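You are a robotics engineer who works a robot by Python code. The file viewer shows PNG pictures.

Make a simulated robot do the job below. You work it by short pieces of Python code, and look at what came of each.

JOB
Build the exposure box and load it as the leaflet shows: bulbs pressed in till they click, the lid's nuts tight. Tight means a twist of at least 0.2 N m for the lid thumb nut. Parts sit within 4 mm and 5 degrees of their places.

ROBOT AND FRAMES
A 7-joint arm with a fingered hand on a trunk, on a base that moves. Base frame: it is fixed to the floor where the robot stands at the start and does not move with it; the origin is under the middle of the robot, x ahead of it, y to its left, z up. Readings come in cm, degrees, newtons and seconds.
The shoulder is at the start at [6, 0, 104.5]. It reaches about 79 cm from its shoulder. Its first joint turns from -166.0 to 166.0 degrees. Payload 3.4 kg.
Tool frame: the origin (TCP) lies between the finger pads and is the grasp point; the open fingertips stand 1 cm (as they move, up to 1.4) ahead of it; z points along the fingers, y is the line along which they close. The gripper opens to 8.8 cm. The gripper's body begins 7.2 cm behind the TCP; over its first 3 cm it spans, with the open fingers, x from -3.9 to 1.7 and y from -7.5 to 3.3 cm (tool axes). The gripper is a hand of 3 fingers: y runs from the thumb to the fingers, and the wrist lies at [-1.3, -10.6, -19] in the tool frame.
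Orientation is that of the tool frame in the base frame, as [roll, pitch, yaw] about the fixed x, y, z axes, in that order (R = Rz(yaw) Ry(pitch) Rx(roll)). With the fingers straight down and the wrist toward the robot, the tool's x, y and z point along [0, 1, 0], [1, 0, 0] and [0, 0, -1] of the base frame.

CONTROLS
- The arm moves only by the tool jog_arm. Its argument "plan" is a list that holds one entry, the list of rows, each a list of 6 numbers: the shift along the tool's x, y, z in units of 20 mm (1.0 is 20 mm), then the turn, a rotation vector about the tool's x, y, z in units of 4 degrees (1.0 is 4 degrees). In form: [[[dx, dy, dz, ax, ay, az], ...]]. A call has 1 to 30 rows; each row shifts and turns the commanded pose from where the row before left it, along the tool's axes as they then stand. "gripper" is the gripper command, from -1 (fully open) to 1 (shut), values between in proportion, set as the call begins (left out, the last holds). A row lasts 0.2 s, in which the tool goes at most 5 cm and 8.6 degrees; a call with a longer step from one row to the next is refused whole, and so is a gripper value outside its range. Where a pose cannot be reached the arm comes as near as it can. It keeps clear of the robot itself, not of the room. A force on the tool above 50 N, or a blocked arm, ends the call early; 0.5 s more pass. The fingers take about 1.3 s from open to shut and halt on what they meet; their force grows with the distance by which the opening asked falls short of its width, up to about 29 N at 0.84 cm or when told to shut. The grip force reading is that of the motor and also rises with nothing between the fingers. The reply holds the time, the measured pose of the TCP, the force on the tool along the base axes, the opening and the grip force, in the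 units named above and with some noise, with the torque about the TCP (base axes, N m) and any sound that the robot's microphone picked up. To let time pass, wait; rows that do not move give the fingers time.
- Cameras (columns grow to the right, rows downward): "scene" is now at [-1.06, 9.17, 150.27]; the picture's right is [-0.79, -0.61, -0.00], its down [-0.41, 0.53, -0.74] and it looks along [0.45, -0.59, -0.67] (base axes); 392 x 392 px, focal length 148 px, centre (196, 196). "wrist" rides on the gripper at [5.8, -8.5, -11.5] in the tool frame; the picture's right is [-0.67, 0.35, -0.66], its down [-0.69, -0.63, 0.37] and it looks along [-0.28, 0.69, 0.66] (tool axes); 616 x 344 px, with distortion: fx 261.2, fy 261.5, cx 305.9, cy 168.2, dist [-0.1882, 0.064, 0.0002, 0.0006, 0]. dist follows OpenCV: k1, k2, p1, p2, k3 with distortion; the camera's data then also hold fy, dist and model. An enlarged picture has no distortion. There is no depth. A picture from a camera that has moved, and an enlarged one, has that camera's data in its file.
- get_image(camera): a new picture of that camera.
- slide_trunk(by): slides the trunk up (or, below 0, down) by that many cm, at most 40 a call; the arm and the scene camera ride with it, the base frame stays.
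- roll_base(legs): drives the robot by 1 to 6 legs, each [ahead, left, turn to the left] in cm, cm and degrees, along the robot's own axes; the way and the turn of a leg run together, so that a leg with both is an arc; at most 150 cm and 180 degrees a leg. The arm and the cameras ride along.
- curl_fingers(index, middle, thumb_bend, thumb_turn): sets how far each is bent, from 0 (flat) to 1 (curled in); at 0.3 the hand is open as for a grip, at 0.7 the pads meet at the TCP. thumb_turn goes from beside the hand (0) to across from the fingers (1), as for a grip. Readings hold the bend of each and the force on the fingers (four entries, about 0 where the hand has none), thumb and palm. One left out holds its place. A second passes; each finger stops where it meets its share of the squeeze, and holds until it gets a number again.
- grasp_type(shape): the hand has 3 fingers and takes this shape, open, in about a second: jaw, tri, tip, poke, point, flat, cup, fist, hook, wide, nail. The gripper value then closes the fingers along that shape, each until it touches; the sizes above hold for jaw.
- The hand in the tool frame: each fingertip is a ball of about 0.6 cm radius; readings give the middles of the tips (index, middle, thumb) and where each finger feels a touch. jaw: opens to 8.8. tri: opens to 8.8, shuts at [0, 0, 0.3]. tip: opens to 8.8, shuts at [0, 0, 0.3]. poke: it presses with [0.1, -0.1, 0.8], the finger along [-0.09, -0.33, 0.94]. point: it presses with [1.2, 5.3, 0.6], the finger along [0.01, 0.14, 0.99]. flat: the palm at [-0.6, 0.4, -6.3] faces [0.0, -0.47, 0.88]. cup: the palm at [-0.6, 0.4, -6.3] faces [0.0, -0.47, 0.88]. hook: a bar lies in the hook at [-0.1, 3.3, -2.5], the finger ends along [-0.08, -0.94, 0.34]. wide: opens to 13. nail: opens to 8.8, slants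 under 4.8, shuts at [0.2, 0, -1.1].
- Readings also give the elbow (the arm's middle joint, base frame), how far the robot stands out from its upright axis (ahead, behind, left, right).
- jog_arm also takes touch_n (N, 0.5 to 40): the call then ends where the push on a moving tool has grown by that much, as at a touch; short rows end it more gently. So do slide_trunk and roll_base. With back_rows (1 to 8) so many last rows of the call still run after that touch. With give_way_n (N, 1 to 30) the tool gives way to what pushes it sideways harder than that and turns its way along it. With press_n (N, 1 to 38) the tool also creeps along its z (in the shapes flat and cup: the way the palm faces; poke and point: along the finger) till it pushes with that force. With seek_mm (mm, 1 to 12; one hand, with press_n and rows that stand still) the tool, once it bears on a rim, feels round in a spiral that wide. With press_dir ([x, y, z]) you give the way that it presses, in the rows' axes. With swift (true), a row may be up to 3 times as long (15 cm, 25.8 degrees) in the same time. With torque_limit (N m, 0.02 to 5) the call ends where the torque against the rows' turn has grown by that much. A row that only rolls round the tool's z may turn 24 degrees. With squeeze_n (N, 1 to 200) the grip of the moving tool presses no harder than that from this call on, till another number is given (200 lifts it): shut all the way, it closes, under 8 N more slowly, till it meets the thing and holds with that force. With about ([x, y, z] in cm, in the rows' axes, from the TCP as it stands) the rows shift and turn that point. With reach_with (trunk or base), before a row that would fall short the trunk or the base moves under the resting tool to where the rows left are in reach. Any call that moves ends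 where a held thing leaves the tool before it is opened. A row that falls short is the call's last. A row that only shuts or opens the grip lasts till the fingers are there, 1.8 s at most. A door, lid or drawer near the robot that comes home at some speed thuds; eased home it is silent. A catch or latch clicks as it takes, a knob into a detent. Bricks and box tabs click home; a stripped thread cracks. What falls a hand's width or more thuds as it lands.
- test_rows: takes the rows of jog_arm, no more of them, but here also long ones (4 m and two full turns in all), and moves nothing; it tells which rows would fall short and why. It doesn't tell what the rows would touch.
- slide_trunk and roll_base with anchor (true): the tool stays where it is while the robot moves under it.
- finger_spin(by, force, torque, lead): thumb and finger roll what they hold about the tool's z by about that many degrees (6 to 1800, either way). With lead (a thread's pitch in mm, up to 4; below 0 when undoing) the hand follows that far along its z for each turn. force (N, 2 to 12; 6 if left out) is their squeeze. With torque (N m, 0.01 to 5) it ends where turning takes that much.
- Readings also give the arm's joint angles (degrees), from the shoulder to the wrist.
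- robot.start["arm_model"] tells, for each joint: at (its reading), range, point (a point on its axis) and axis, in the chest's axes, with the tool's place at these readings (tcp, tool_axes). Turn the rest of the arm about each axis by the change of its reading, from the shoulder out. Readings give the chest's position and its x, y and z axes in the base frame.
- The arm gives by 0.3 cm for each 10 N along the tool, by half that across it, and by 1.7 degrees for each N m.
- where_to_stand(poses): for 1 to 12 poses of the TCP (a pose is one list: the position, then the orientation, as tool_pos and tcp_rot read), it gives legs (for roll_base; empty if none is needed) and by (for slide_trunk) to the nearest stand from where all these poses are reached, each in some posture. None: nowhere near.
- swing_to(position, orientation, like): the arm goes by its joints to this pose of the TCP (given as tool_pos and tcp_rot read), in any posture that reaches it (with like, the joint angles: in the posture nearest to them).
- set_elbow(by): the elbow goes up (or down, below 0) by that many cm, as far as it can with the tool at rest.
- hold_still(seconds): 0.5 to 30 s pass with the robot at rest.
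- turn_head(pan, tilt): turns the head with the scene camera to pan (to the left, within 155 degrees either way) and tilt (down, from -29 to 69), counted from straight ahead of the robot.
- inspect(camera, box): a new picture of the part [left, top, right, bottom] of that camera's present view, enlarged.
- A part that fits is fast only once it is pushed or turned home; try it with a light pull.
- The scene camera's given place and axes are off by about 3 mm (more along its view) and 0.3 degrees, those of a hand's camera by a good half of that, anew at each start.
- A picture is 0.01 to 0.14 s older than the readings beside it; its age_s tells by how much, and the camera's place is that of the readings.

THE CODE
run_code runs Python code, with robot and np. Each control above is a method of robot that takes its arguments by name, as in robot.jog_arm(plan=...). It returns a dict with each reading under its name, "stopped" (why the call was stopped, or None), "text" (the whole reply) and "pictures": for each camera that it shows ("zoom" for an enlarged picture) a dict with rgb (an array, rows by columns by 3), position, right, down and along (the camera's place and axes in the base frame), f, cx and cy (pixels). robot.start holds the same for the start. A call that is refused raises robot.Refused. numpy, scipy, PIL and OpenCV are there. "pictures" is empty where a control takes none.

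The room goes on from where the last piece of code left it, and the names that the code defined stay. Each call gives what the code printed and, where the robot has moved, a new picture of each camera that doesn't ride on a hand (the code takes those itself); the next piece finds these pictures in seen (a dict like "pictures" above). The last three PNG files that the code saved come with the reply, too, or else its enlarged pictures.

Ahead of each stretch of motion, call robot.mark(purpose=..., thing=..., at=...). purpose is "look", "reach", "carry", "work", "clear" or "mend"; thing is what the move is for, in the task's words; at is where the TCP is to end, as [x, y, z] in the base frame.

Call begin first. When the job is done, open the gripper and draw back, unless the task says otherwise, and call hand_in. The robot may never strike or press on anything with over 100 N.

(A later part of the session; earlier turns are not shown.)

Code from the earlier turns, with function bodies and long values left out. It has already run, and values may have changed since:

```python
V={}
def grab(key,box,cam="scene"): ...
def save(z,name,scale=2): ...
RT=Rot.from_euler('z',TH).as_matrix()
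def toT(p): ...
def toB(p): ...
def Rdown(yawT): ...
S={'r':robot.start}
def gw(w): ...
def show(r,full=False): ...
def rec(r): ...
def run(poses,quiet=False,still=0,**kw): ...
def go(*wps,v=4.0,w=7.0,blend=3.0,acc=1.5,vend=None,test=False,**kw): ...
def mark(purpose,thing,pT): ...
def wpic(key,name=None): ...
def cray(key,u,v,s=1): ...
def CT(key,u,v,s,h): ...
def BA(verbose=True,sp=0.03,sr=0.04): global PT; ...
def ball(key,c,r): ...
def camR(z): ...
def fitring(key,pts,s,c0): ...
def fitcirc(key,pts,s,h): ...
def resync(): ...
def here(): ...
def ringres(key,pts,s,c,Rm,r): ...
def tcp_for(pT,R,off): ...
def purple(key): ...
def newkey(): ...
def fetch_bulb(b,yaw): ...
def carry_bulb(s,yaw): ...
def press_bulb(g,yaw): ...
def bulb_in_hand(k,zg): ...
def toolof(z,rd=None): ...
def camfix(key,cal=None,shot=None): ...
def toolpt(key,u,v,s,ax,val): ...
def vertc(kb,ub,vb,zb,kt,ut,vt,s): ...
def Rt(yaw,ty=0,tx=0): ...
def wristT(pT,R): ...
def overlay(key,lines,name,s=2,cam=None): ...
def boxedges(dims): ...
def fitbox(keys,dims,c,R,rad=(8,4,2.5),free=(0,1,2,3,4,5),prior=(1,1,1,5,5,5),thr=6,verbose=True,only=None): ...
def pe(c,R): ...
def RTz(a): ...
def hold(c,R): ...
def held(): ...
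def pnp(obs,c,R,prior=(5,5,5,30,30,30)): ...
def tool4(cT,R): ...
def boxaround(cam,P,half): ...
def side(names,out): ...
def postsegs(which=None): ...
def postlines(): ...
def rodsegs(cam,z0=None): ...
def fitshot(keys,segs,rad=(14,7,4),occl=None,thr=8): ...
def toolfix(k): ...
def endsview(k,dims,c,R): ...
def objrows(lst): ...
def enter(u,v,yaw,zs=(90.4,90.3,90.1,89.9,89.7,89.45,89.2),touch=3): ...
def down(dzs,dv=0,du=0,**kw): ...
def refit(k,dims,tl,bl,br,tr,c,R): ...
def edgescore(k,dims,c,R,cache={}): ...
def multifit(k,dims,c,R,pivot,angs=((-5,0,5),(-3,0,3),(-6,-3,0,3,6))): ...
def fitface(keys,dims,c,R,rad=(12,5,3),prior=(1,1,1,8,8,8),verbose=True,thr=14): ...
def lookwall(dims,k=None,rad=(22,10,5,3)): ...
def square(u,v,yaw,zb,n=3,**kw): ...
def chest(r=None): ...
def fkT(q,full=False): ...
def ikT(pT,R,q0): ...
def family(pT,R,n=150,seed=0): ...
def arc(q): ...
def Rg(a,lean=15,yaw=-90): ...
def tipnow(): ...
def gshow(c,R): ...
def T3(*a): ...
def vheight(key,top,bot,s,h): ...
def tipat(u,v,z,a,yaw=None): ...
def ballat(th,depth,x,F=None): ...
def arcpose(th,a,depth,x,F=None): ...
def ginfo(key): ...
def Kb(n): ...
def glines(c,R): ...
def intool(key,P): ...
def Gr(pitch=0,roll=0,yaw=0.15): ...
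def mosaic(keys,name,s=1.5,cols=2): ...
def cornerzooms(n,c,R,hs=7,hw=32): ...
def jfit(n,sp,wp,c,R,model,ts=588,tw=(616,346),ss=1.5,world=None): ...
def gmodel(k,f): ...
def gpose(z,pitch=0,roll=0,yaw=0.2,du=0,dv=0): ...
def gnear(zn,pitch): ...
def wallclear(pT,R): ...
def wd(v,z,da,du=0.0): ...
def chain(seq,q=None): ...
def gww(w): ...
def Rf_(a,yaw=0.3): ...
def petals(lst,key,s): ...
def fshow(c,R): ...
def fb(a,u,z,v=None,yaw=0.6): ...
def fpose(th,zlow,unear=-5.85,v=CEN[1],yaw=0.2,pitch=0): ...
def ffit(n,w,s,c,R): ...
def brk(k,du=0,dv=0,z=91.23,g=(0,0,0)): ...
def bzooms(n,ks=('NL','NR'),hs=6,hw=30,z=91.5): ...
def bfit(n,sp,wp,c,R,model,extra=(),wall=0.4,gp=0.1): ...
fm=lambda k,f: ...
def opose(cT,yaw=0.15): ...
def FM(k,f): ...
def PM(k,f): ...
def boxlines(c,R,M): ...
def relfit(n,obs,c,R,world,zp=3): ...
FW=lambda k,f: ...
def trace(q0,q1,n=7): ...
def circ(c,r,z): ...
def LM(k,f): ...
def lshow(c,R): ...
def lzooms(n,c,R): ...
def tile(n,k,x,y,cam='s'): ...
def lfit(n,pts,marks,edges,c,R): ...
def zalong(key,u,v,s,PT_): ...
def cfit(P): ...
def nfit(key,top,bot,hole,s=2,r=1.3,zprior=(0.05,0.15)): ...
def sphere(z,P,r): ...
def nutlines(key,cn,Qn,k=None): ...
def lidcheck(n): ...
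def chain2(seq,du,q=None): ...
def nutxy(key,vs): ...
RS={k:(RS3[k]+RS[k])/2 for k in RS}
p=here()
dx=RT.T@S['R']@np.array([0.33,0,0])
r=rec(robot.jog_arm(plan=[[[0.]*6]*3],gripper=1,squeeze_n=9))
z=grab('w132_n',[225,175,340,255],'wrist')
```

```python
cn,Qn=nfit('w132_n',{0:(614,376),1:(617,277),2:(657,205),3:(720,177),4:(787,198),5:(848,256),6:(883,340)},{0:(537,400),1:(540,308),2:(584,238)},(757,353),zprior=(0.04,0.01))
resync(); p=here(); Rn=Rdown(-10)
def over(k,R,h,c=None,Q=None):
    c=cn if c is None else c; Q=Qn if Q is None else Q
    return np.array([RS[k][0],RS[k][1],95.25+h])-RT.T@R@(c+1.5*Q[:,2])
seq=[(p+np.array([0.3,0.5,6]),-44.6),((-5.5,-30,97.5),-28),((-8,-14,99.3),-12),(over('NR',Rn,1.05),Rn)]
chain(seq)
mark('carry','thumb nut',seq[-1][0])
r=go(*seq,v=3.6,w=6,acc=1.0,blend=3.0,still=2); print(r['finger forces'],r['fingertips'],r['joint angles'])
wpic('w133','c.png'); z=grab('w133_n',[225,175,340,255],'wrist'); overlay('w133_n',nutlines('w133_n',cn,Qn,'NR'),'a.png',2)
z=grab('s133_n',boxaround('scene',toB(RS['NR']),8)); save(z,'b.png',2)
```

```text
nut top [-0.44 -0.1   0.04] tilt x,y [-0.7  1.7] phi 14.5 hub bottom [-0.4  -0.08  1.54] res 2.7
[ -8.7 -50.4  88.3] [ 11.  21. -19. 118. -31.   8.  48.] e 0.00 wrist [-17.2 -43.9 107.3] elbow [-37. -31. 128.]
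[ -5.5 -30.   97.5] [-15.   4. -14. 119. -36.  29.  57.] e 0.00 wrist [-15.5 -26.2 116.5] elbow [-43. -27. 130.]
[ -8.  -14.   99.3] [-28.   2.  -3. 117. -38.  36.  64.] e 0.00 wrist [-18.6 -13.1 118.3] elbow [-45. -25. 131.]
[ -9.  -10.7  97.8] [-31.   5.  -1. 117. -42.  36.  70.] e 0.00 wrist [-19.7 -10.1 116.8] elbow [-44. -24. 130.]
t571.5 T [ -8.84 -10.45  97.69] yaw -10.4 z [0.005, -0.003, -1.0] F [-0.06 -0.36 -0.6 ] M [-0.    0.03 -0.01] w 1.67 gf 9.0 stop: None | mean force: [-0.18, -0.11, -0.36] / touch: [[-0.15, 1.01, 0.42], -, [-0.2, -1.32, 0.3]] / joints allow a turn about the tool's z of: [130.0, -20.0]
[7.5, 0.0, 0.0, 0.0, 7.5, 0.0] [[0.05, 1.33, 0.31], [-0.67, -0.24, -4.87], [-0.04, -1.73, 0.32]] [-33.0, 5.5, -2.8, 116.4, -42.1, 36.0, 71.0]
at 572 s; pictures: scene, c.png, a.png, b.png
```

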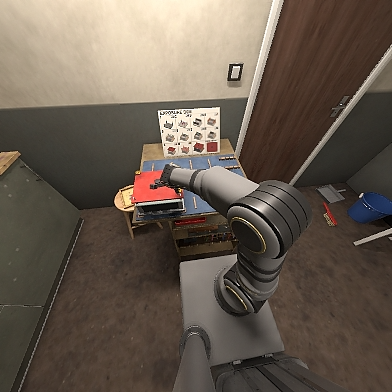

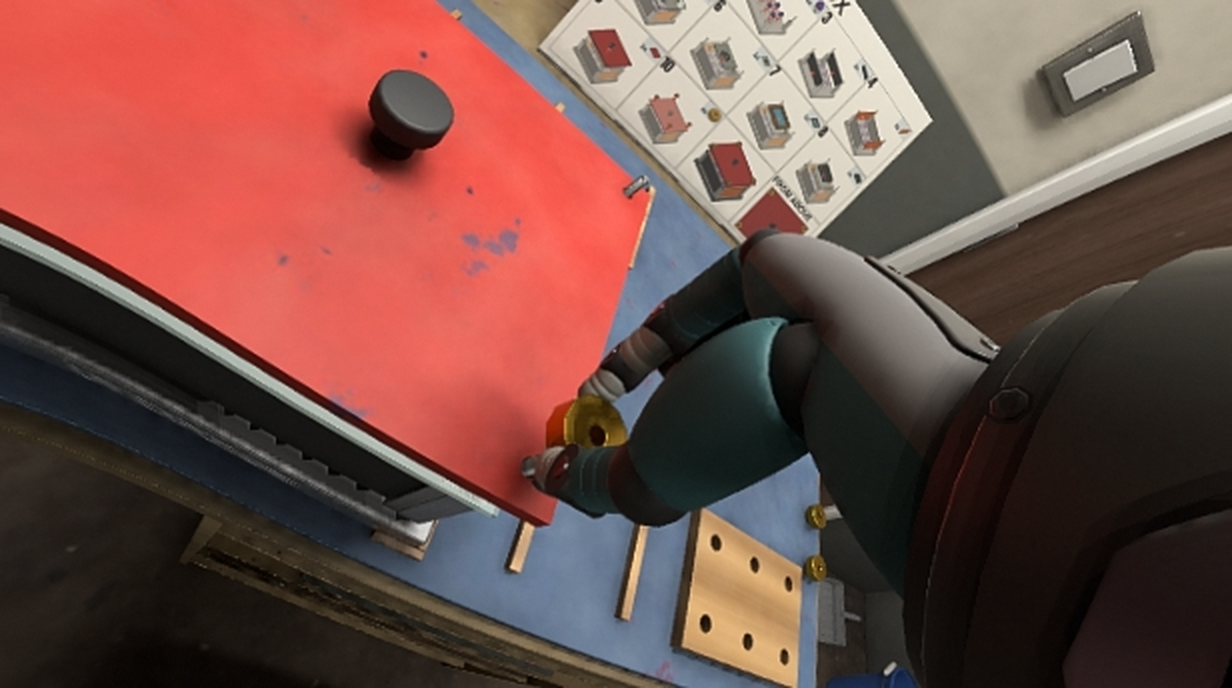

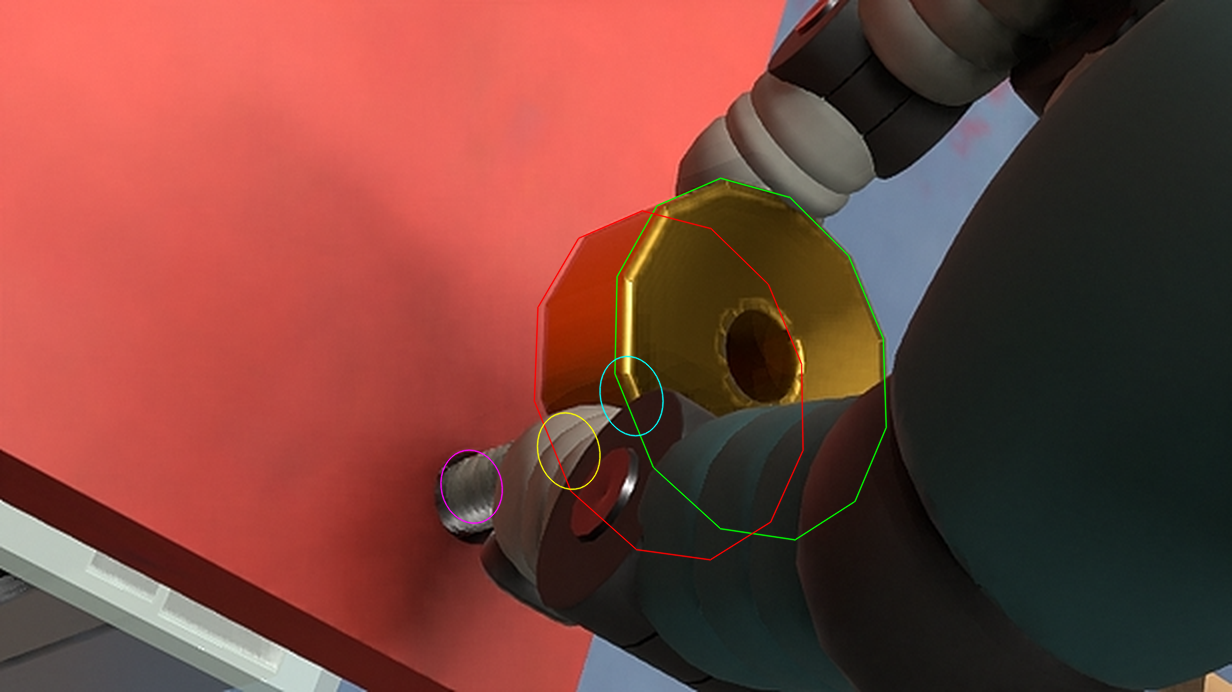

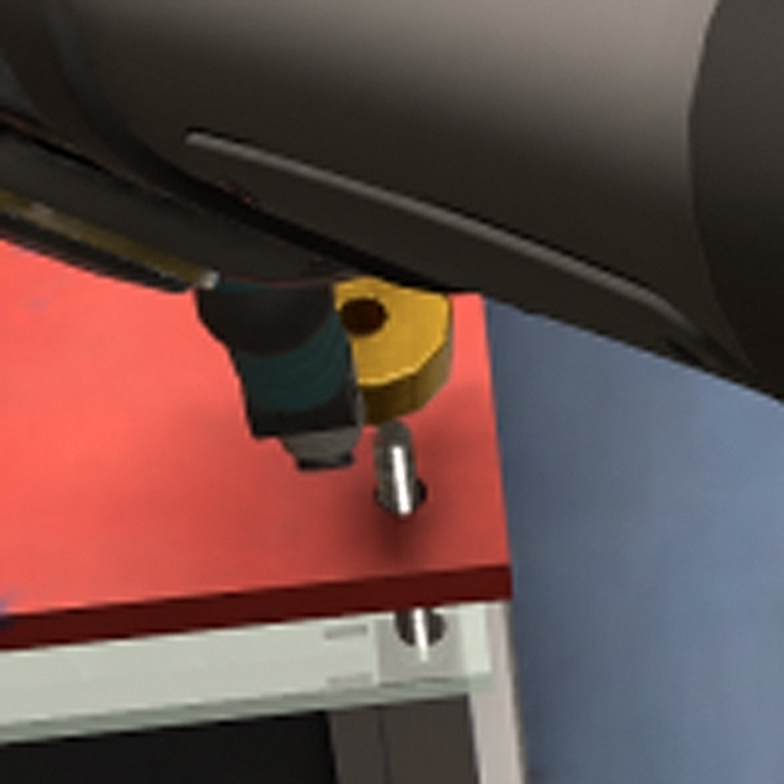

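```python
cn,Qn=nfit('w133_n',{0:(622,375),1:(624,279),2:(665,206),3:(727,180),5:(848,257),6:(882,342)},{0:(541,396),1:(545,306),2:(588,236)},(760,356),zprior=(0.04,0.01))
print('nut tri',T3(('w133_n',760,356,2),('s133_n',362,315,2)),'rod base tri',T3(('w133_n',472,491,2),('s133_n',400,494,2)))
pp,Rr=toolof(V['w133']); print('nut top',toT(pp+Rr@cn),'hub',toT(pp+Rr@(cn+1.5*Qn[:,2])),'rod wrist',CT('w133_n',472,491,2,93.8).round(2),'rod scene',CT('s133_n',394,431,2,95.25).round(2),'nut scene',CT('s133_n',362,315,2,toT(pp+Rr@cn)[2]).round(2),here())
```

```text
nut top [-0.48 -0.09  0.04] tilt x,y [180.6 184. ] phi 14.4 hub bottom [-0.38 -0.07  1.54] res 2.6
nut tri (array([ -9.09, -10.84,  97.74]), np.float64(0.02)) rod base tri (array([ -9.17, -11.06,  93.74]), np.float64(0.0))
nut top [ -9.05 -10.91  97.67] hub [ -9.01 -10.82  96.17] rod wrist [ -9.2  -11.03  93.8 ] rod scene [ -9.2  -11.09  95.25] nut scene [ -9.   -10.85  97.67] [ -9.   -10.66  97.84]
at 572 s; pictures: none, as the robot has not moved
```

```python
p=here(); d=np.array([-0.13,-0.25,-0.6])
r=run([(toB(p+d*a),S['R']) for a in (0.4,0.8,1.0)],still=1)
wpic('w134'); z=grab('w134_n',[225,175,340,255],'wrist'); overlay('w134_n',nutlines('w134_n',cn,Qn,'NR'),'a.png',2)
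z=grab('s134_n',boxaround('scene',toB(RS['NR']),8)); save(z,'b.png',2)
```

```text
t572.5 T [ -9.04 -10.77  97.29] yaw -10.4 z [0.005, -0.003, -1.0] F [ 0.12 -0.5  -1.1 ] M [-0.01  0.   -0.02] w 1.67 gf 8.5 stop: None | touch: [[-0.13, 0.99, 0.41], -, [-0.16, -1.39, 0.29]] / joints allow a turn about the tool's z of: [130.0, -20.0]
at 573 s; pictures: scene, a.png, b.png
```

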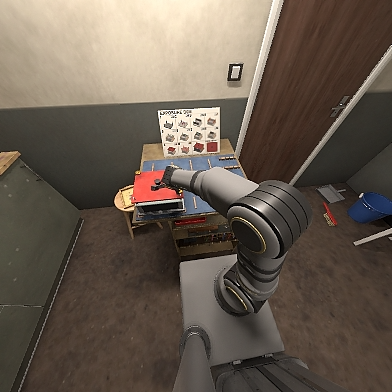

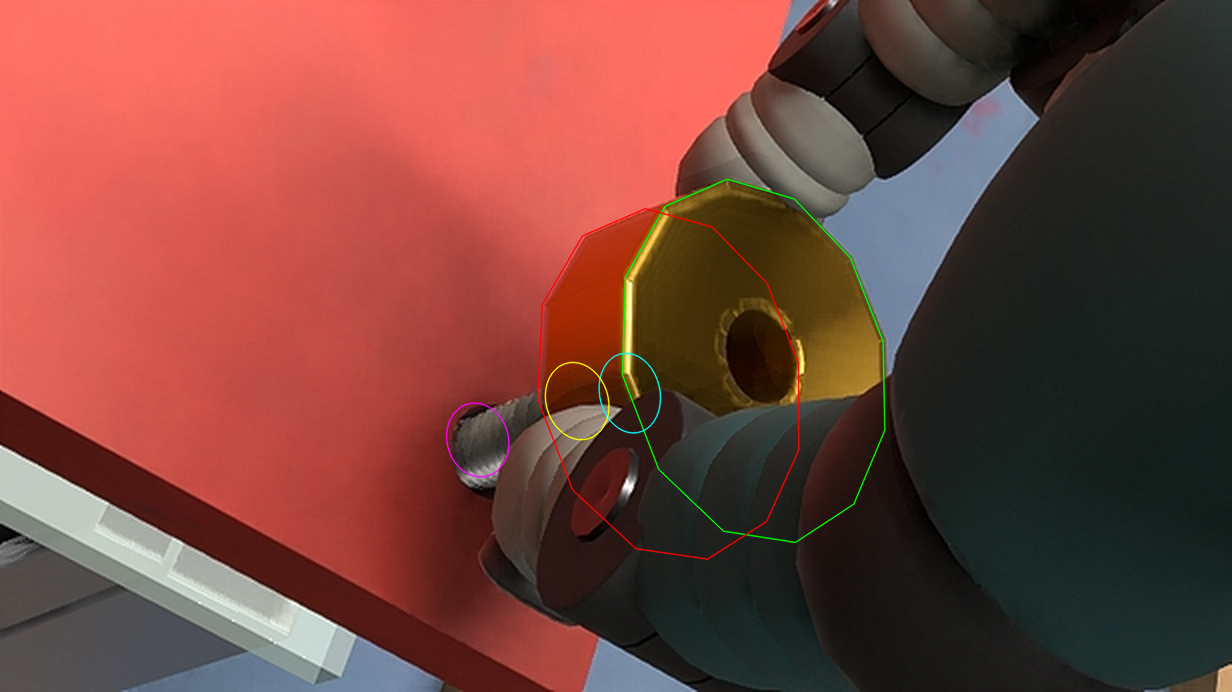

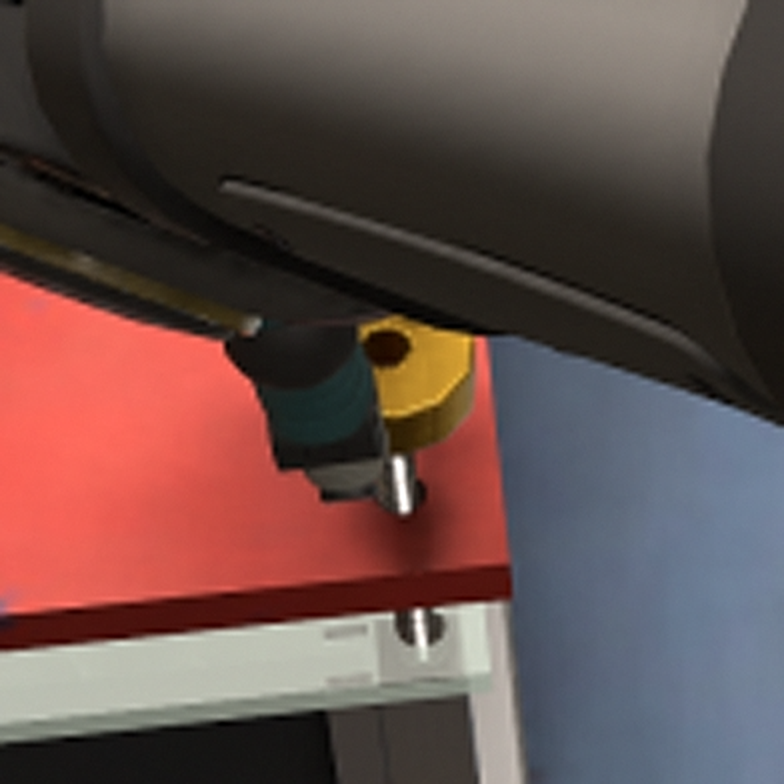

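```python
a=T3(('w134_n',760,356,2),('s134_n',386,348,2)); b=T3(('w134_n',485,445,2),('s134_n',400,494,2)); print(a,b)
pp,Rr=toolof(V['w134']); print('top-rod',(a[0]-b[0]).round(2),'hub-rod',(a[0]+RT.T@Rr@(1.5*Qn[:,2])-b[0]).round(2), 'wrist only',(toT(pp+Rr@(cn+1.5*Qn[:,2]))-CT('w134_n',485,445,2,93.8)).round(2))
```

```text
(array([ -9.3 , -11.14,  97.28]), np.float64(0.02)) (array([ -9.2 , -11.07,  93.81]), np.float64(0.02))
top-rod [-0.1  -0.07  3.47] hub-rod [-0.06  0.02  1.97] wrist only [ 0.01 -0.05  1.91]
at 573 s; pictures: none, as the robot has not moved
```

```python
p=here(); mark('carry','thumb nut',p+np.array([0,0,-1.75]))
ps=[(toB(p+np.array([0.04,0.02,-z])),S['R']) for z in (0.2,0.4,0.55,0.7,0.9,1.15,1.4,1.6,1.75,1.9,2.0)]
r=run(ps,touch_n=3); print(r['finger forces'])
wpic('w135'); z=grab('w135_n',[225,175,340,255],'wrist'); save(z,'a.png',2)
z=grab('s135_n',boxaround('scene',toB(RS['NR']),8)); save(z,'b.png',2)
```

```text
t575.3 T [ -9.04 -10.78  95.55] yaw -10.4 z [0.005, -0.003, -1.0] F [-1.81  0.61 -0.7 ] M [-0.01 -0.02  0.04] w 1.93 gf 9.0 stop: stopped in row 11: the force on the tool changed by as much as was asked; the commanded pose now lies on the row's line, as far along as the tool got | touch: [[-0.12, 1.12, 0.32], -, [-0.11, -1.34, 0.23]] / joints allow a turn about the tool's z of: [140.0, -20.0] / stopped in row 11: the force on the tool changed by as much as was asked; the commanded pose now lies on the row's line, as far along as the tool got
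[7.5, 0.0, 0.0, 0.0, 8.5, 0.0]
at 575 s; pictures: scene, a.png, b.png
```

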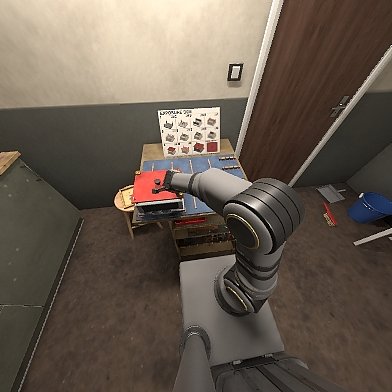

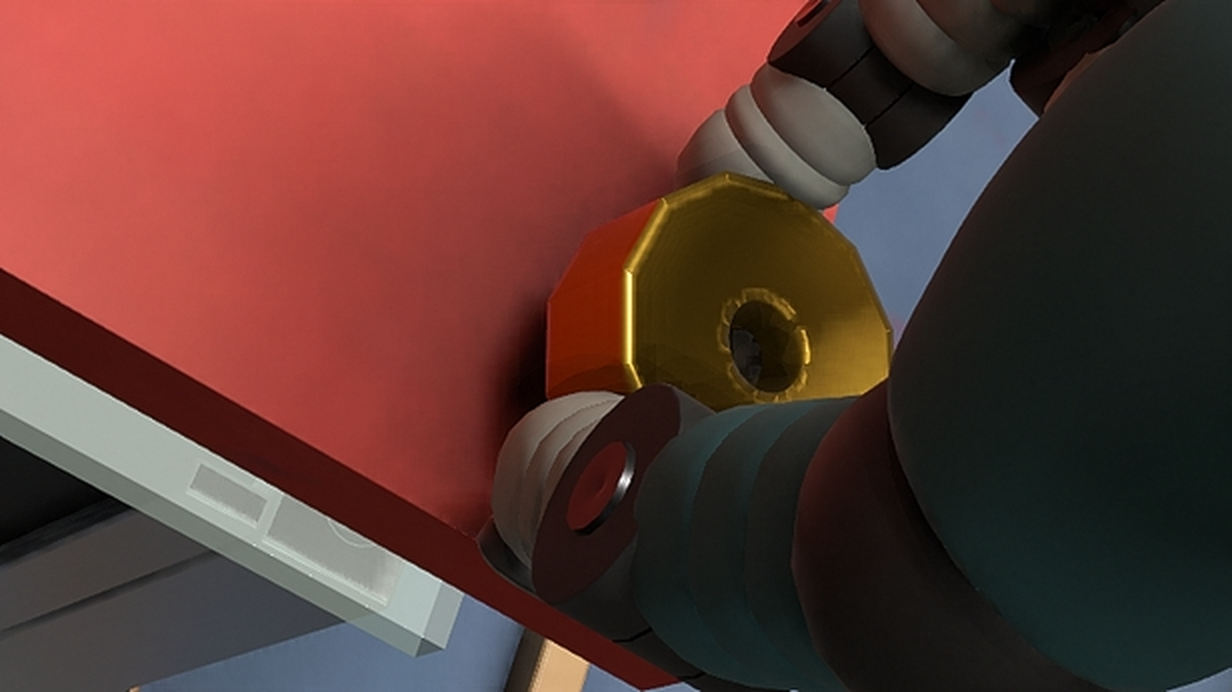

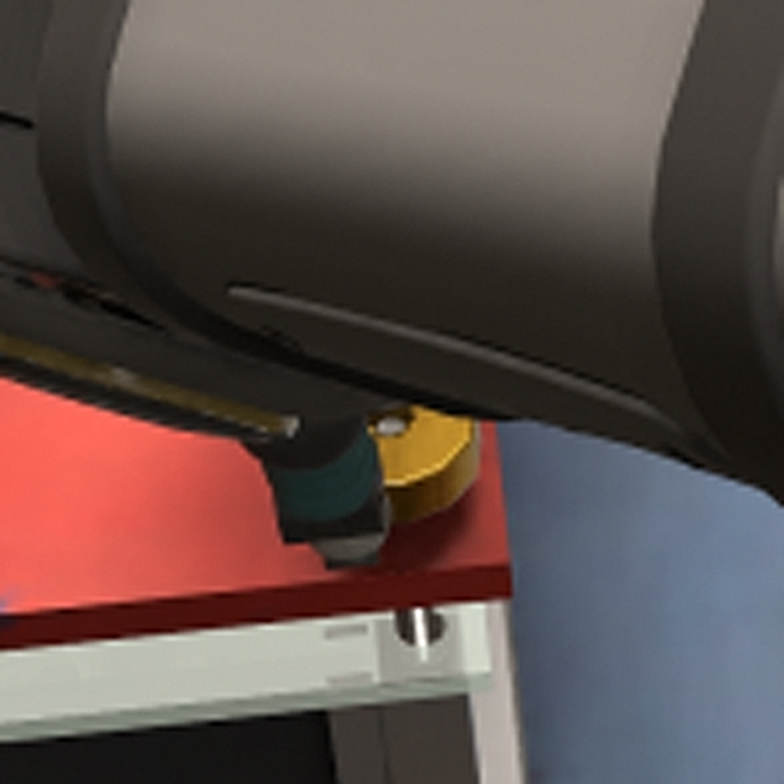

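```python
def recentre(dx,dy,dz):
    p=here(); d=RT.T@S['R']@np.array([dx,dy,0])+np.array([0,0,dz])
    mark('work','thumb nut',p+d)
    return run([(S['p'],S['R'])]*2+[(toB(p+d*0.5),S['R']),(toB(p+d),S['R'])],gripper=gw(3.1))
recentre(-0.33,-0.05,0.2)
r=rec(robot.finger_spin(by=1050,force=6,torque=0.06,lead=1.0)); show(r); resync()
wpic('w136'); z=grab('w136_n',[225,175,340,255],'wrist'); save(z,'a.png',2); lidcheck(136)
```

```text
t577.5 T [ -9.24 -10.92  95.74] yaw -10.4 z [0.005, -0.003, -1.0] F [-0.77 -0.24 -0.5 ] M [ 0.01 -0.02  0.03] w 3.01 gf 0.0 stop: None | joints allow a turn about the tool's z of: [140.0, -10.0]
t632.9 T [ -9.19 -11.06  95.5 ] yaw -10.4 z [0.005, -0.003, -1.0] F [0.02 0.45 0.3 ] M [ 0.05 -0.03  0.04] w 2.86 gf 0.1 stop: None | mean force: [0.13, 0.18, 0.1] / fingers rolled: 1052.0 / strokes: 27
tile (588, 588, 3)
at 633 s; pictures: scene, a.png, b.png
```

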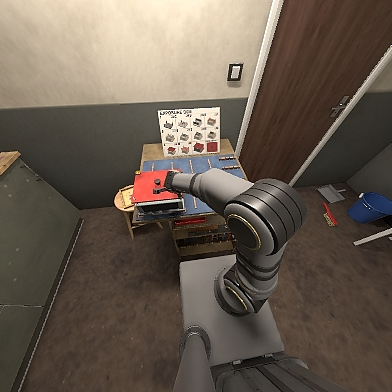

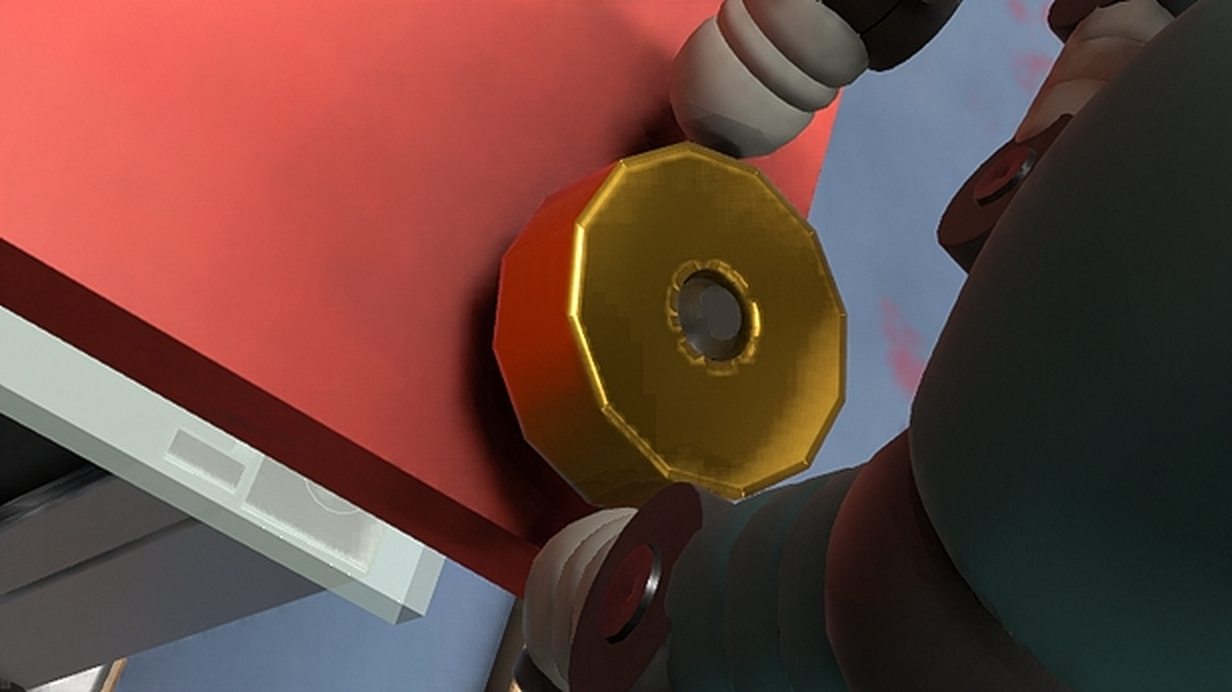

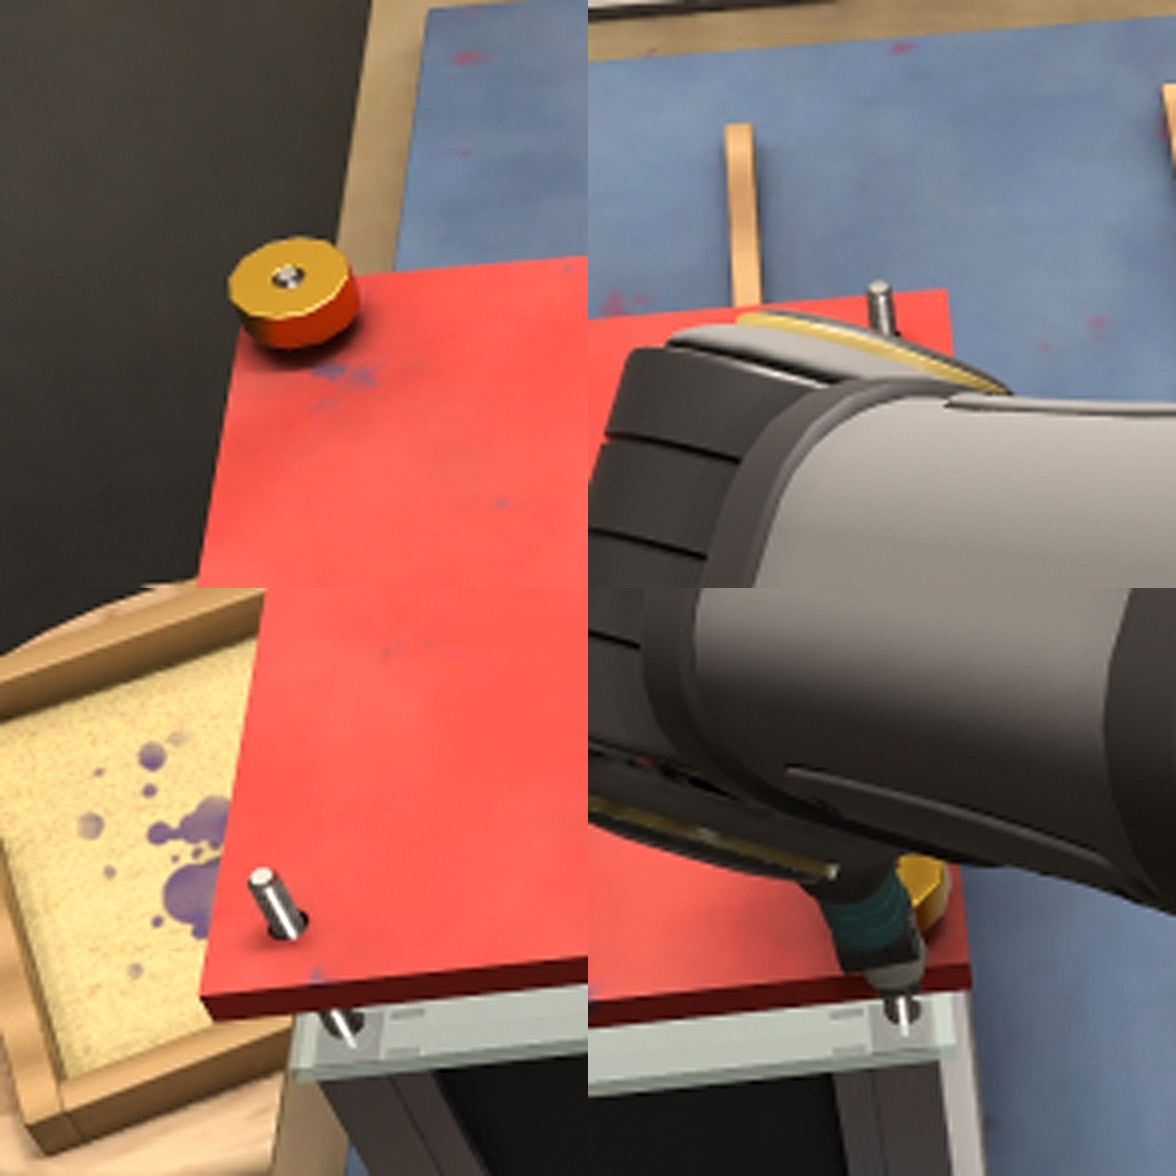

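```python
r=rec(robot.finger_spin(by=540,force=6,torque=0.06,lead=1.0)); show(r); resync()
wpic('w137'); z=grab('w137_n',[225,175,340,255],'wrist'); save(z,'a.png',2); lidcheck(137)
```

```text
t653.8 T [ -9.06 -11.06  95.26] yaw -10.4 z [0.005, -0.003, -1.0] F [ 0.09  0.04 -0.3 ] M [ 0.01 -0.    0.01] w 3.24 gf 0.0 stop: the twist at the wrist rose to the torque asked for | mean force: [-0.7, 0.2, 0.01] / fingers rolled: 345.0 / strokes: 9 / stopped: the twist at the wrist rose to the torque asked for
tile (588, 588, 3)
at 654 s; pictures: scene, a.png, b.png
```

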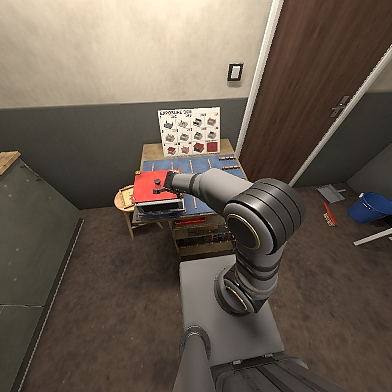

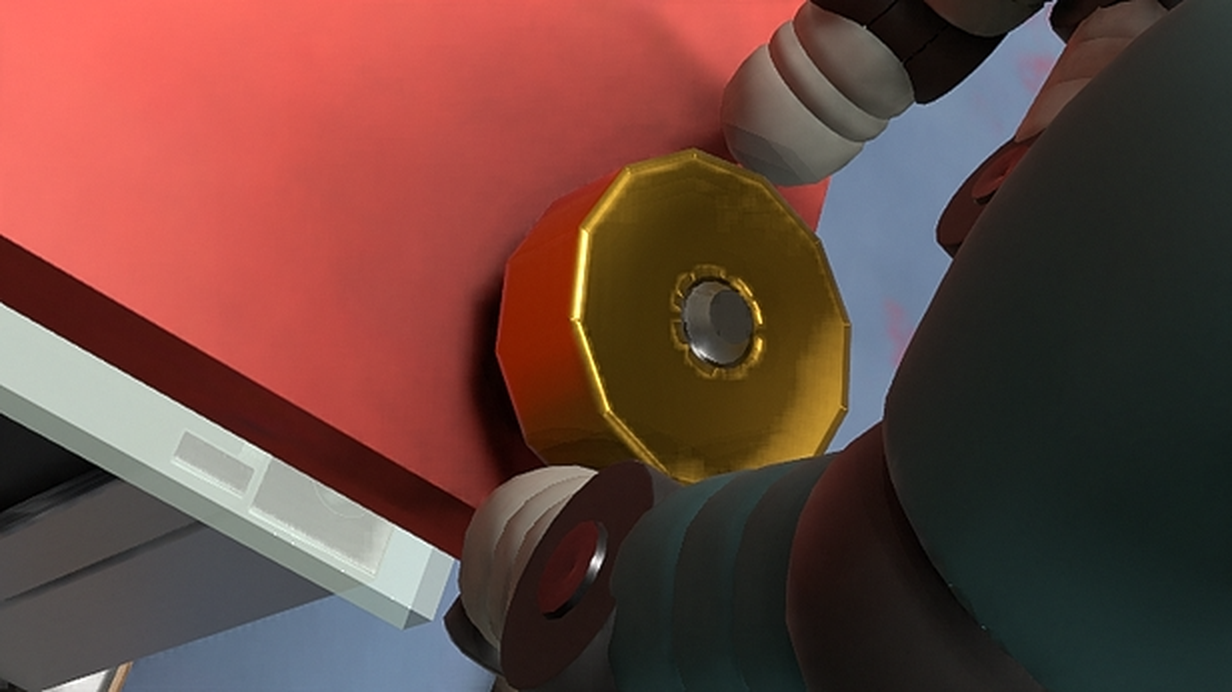

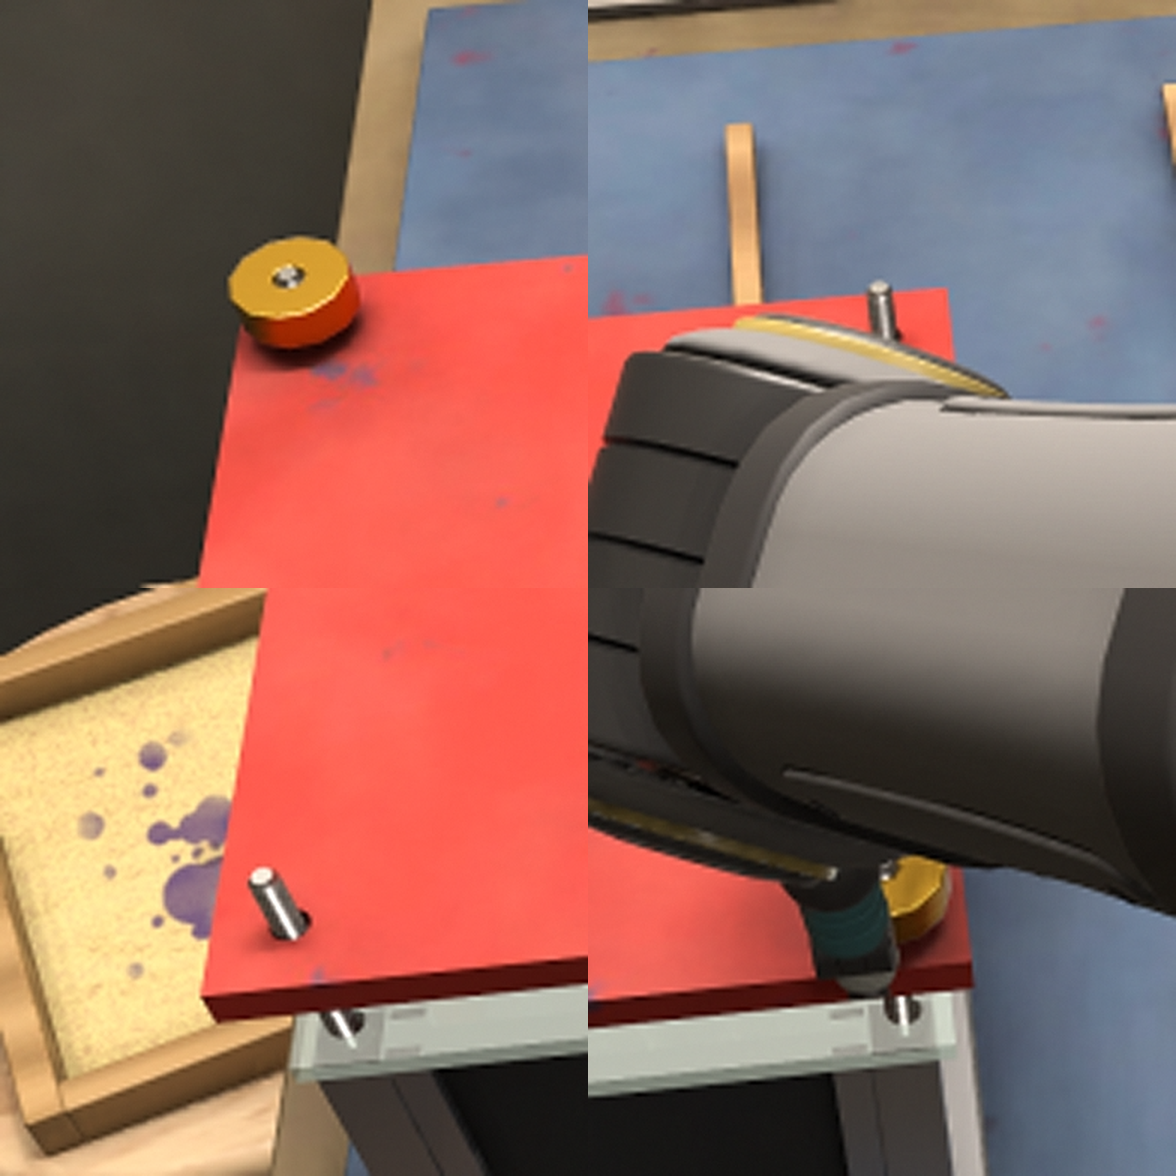

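```python
r=rec(robot.finger_spin(by=360,force=12,torque=0.28,lead=1.0)); show(r,True); resync()
wpic('w138'); z=grab('w138_n',[225,175,340,255],'wrist'); save(z,'a.png',2); lidcheck(138)
```

```text
time: 684.3
tool_pos: [43.86, -13.41, 95.29]
tcp_rot: [179.7, 0.1, 55.2]
contact_force: [-0.3, 0.3, 0.8]
mean force: [0.15, -0.43, -0.11]
ft_torque: [-0.03, -0.01, 0.02]
grip_width: 2.65
gripper_force: 0.1
shape: tip
bend: [0.58, 0.95, 0.59, 1.0]
finger forces: [0.0, 0.0, 0.0, 0.0, 0.1, 0.0]
fingertips: [[0.58, 1.78, 0.38], [-0.78, -0.38, -4.19], [-0.7, -2.03, 0.24]]
joint angles: [-33.2, 7.2, -3.6, 119.6, -46.8, 32.1, 76.3]
elbow: [7.56, -10.89, 130.11]
trunk travel left (down, up): [-52.0, 7.0]
robot x, y, heading: [-4.17, -9.37, -24.1]
stands out: [49.9, 27.8, 27.8, 28.0]
chest position: [-4.51, -9.3, 104.58]
chest axes: [[0.9137, -0.4064, 0.0004], [0.4064, 0.9137, -0.0008], [-0.0001, 0.0009, 1.0]]
head pan, tilt: [-8.0, 52.0]
fingers rolled: 365.0
strokes: 14
tile (588, 588, 3)
at 684 s; pictures: scene, a.png, b.png
```

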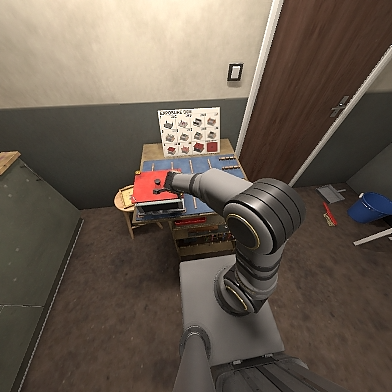

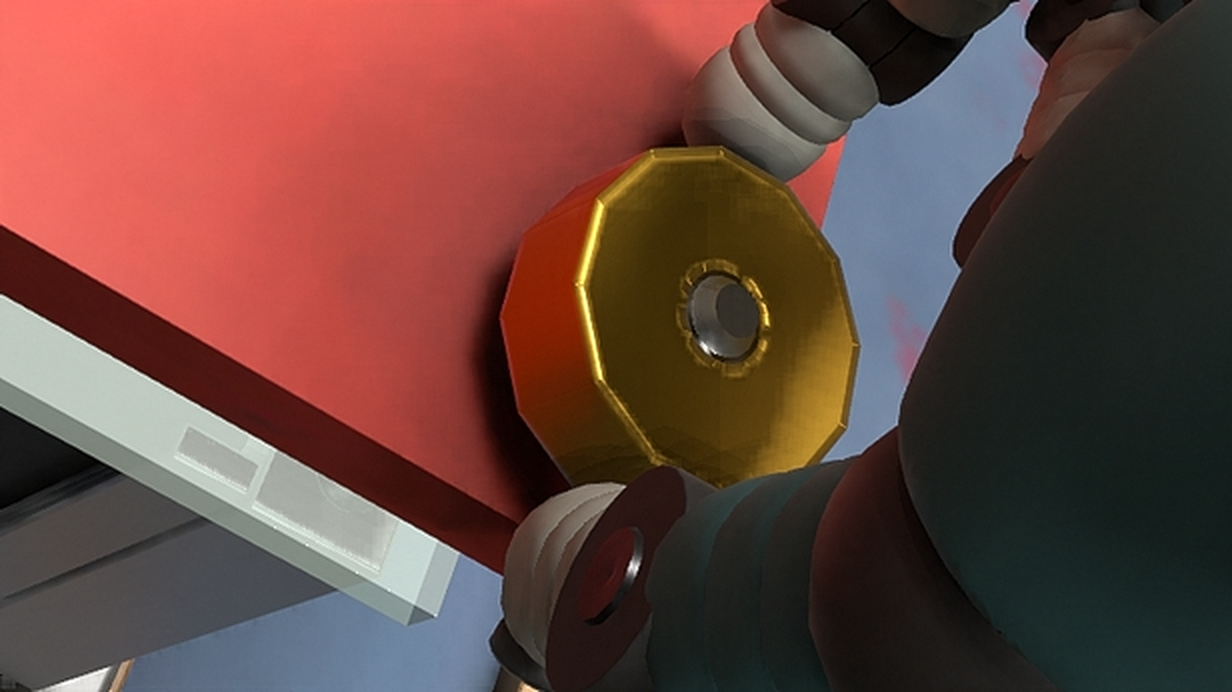

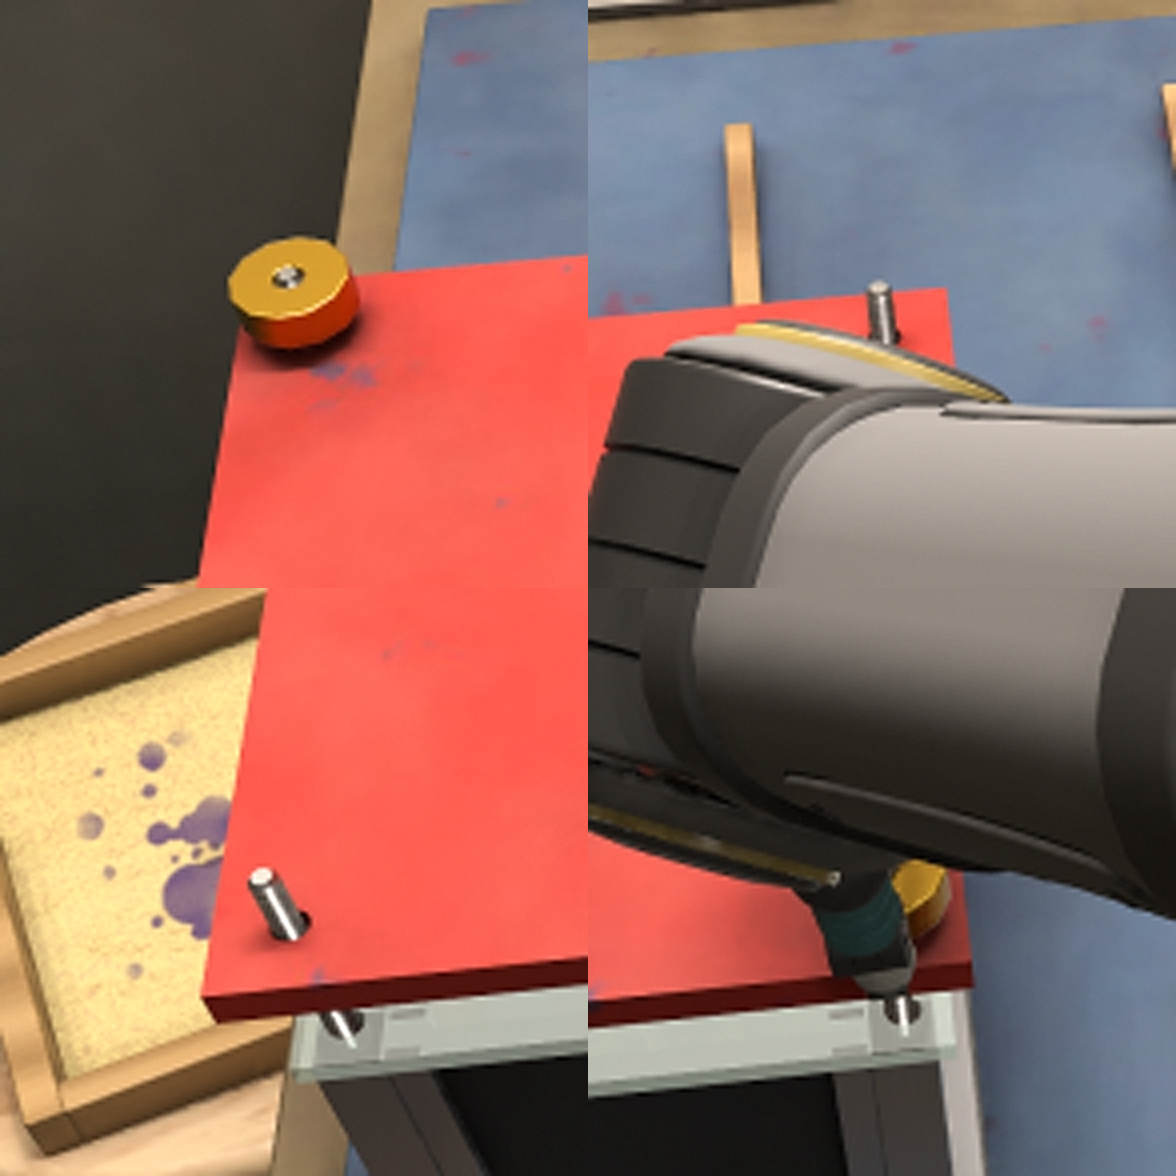

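```python
c1,Q1=nfit('w137_n',{0:(574,321),1:(580,231),2:(626,166),3:(695,147),4:(764,174),5:(820,236),6:(851,323),7:(849,411),11:(605,414)},{0:(497,353),1:(504,265),11:(526,441)},(719,323),zprior=(0.15,0.02))
c1,Q1=nfit('w138_n',{0:(578,286),1:(595,202),2:(650,149),3:(722,145),4:(788,183),5:(838,256),6:(860,345),7:(847,429),11:(596,381)},{0:(500,318),1:(520,234),11:(518,411)},(724,317),zprior=(0.15,0.02))
print(toT(toolof(V['w138'])[0]))
```

```text
nut top [-0.11 -0.02  0.15] tilt x,y [179.9 180.6] phi 19.8 hub bottom [-0.1  -0.03  1.65] res 2.2
nut top [-0.12  0.04  0.15] tilt x,y [180.4 180.5] phi 28.9 hub bottom [-0.11  0.05  1.65] res 1.3
[ -9.12 -11.    95.27]
at 684 s; pictures: none, as the robot has not moved
```

```python
AB=[-0.12,0.04,0.5]
def mz(r): return round(float(np.array(r['ft_torque'])[2]),2)
r=rec(robot.jog_arm(plan=[[[0.]*6]+[[0,0,0,0,0,14/8]]*2],about=AB,gripper=gw(3.0)))
r=rec(robot.jog_arm(plan=[[[0.]*6]*3],gripper=1,squeeze_n=200)); show(r); print(r['finger forces'],r['fingertips'])
wpic('w139'); z=grab('w139_n',[225,175,340,255],'wrist'); save(z,'a.png',2)
```

```text
t687.1 T [ -9.14 -11.13  95.22] yaw -24.3 z [0.002, -0.003, -1.0] F [-1.47 -0.88 -0.5 ] M [ 0.   -0.01 -0.03] w 1.63 gf 28.8 stop: None | mean force: [-0.58, -0.56, -0.01] / touch: [[0.12, 1.1, 0.32], -, [0.02, -1.35, 0.16]] / joints allow a turn about the tool's z of: [130.0, -30.0]
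[26.4, 0.0, 0.0, 0.1, 26.5, 0.1] [[0.03, 1.39, 0.36], [-0.75, -0.35, -4.57], [0.12, -1.68, 0.23]]
at 687 s; pictures: scene, a.png
```

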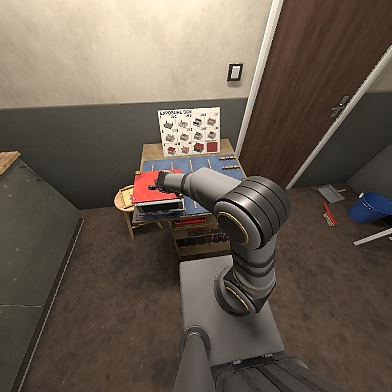

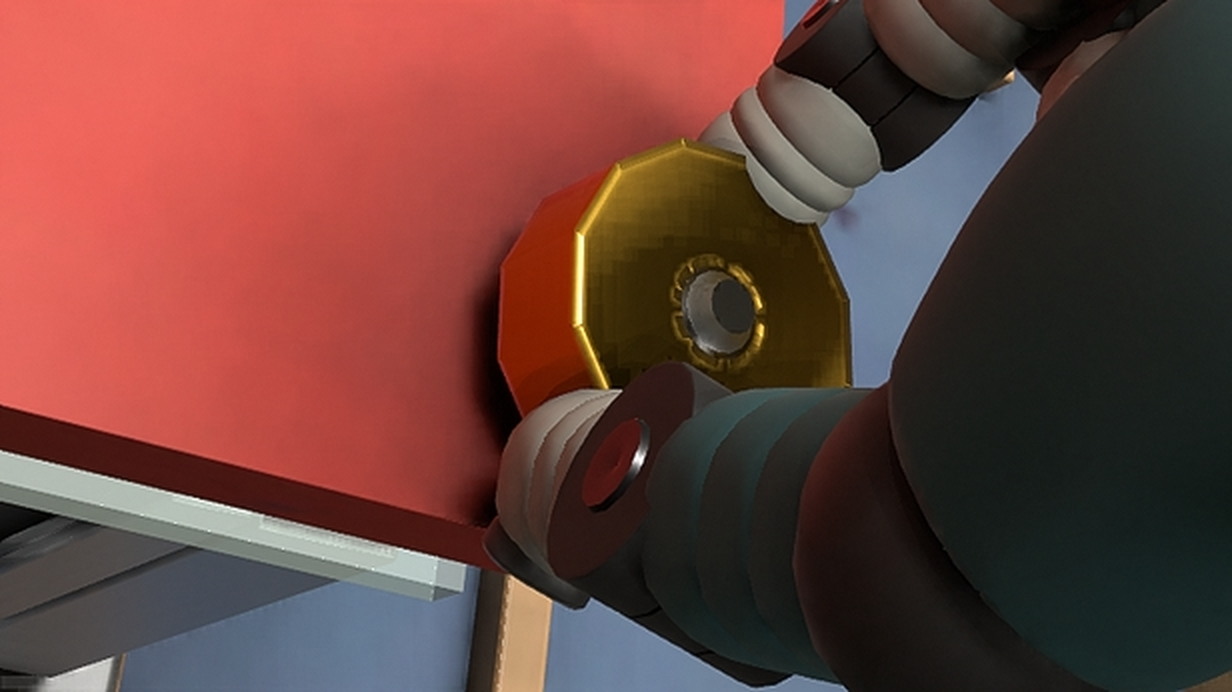

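```python
r=rec(robot.jog_arm(plan=[[[0,0,0,0,0,0.75]]*14+[[0.]*6]],about=[-0.08,0.0,0.5],torque_limit=0.28)); show(r); resync(); print(r['finger forces'],r['fingertips'])
wpic('w140'); z=grab('w140_n',[225,175,340,255],'wrist'); save(z,'a.png',2)
```

```text
t691.7 T [ -9.12 -11.17  95.19] yaw -62.1 z [0.001, -0.005, -1.0] F [-0.51 -1.55  0.7 ] M [0.   0.01 0.28] w 1.5 gf 29.1 stop: stopped in row 14: the torque grew by the amount asked; the commanded pose is now the measured one | touch: [[0.03, 1.12, 0.27], -, [-0.02, -1.31, 0.22]] / joints allow a turn about the tool's z of: [90.0, -70.0] / stopped in row 14: the torque grew by the amount asked; the commanded pose is now the measured one
[29.7, 0.0, 0.0, 0.0, 29.5, 0.1] [[-0.05, 1.35, 0.27], [-0.7, -0.17, -4.89], [-0.04, -1.7, 0.17]]
at 692 s; pictures: scene, a.png
```

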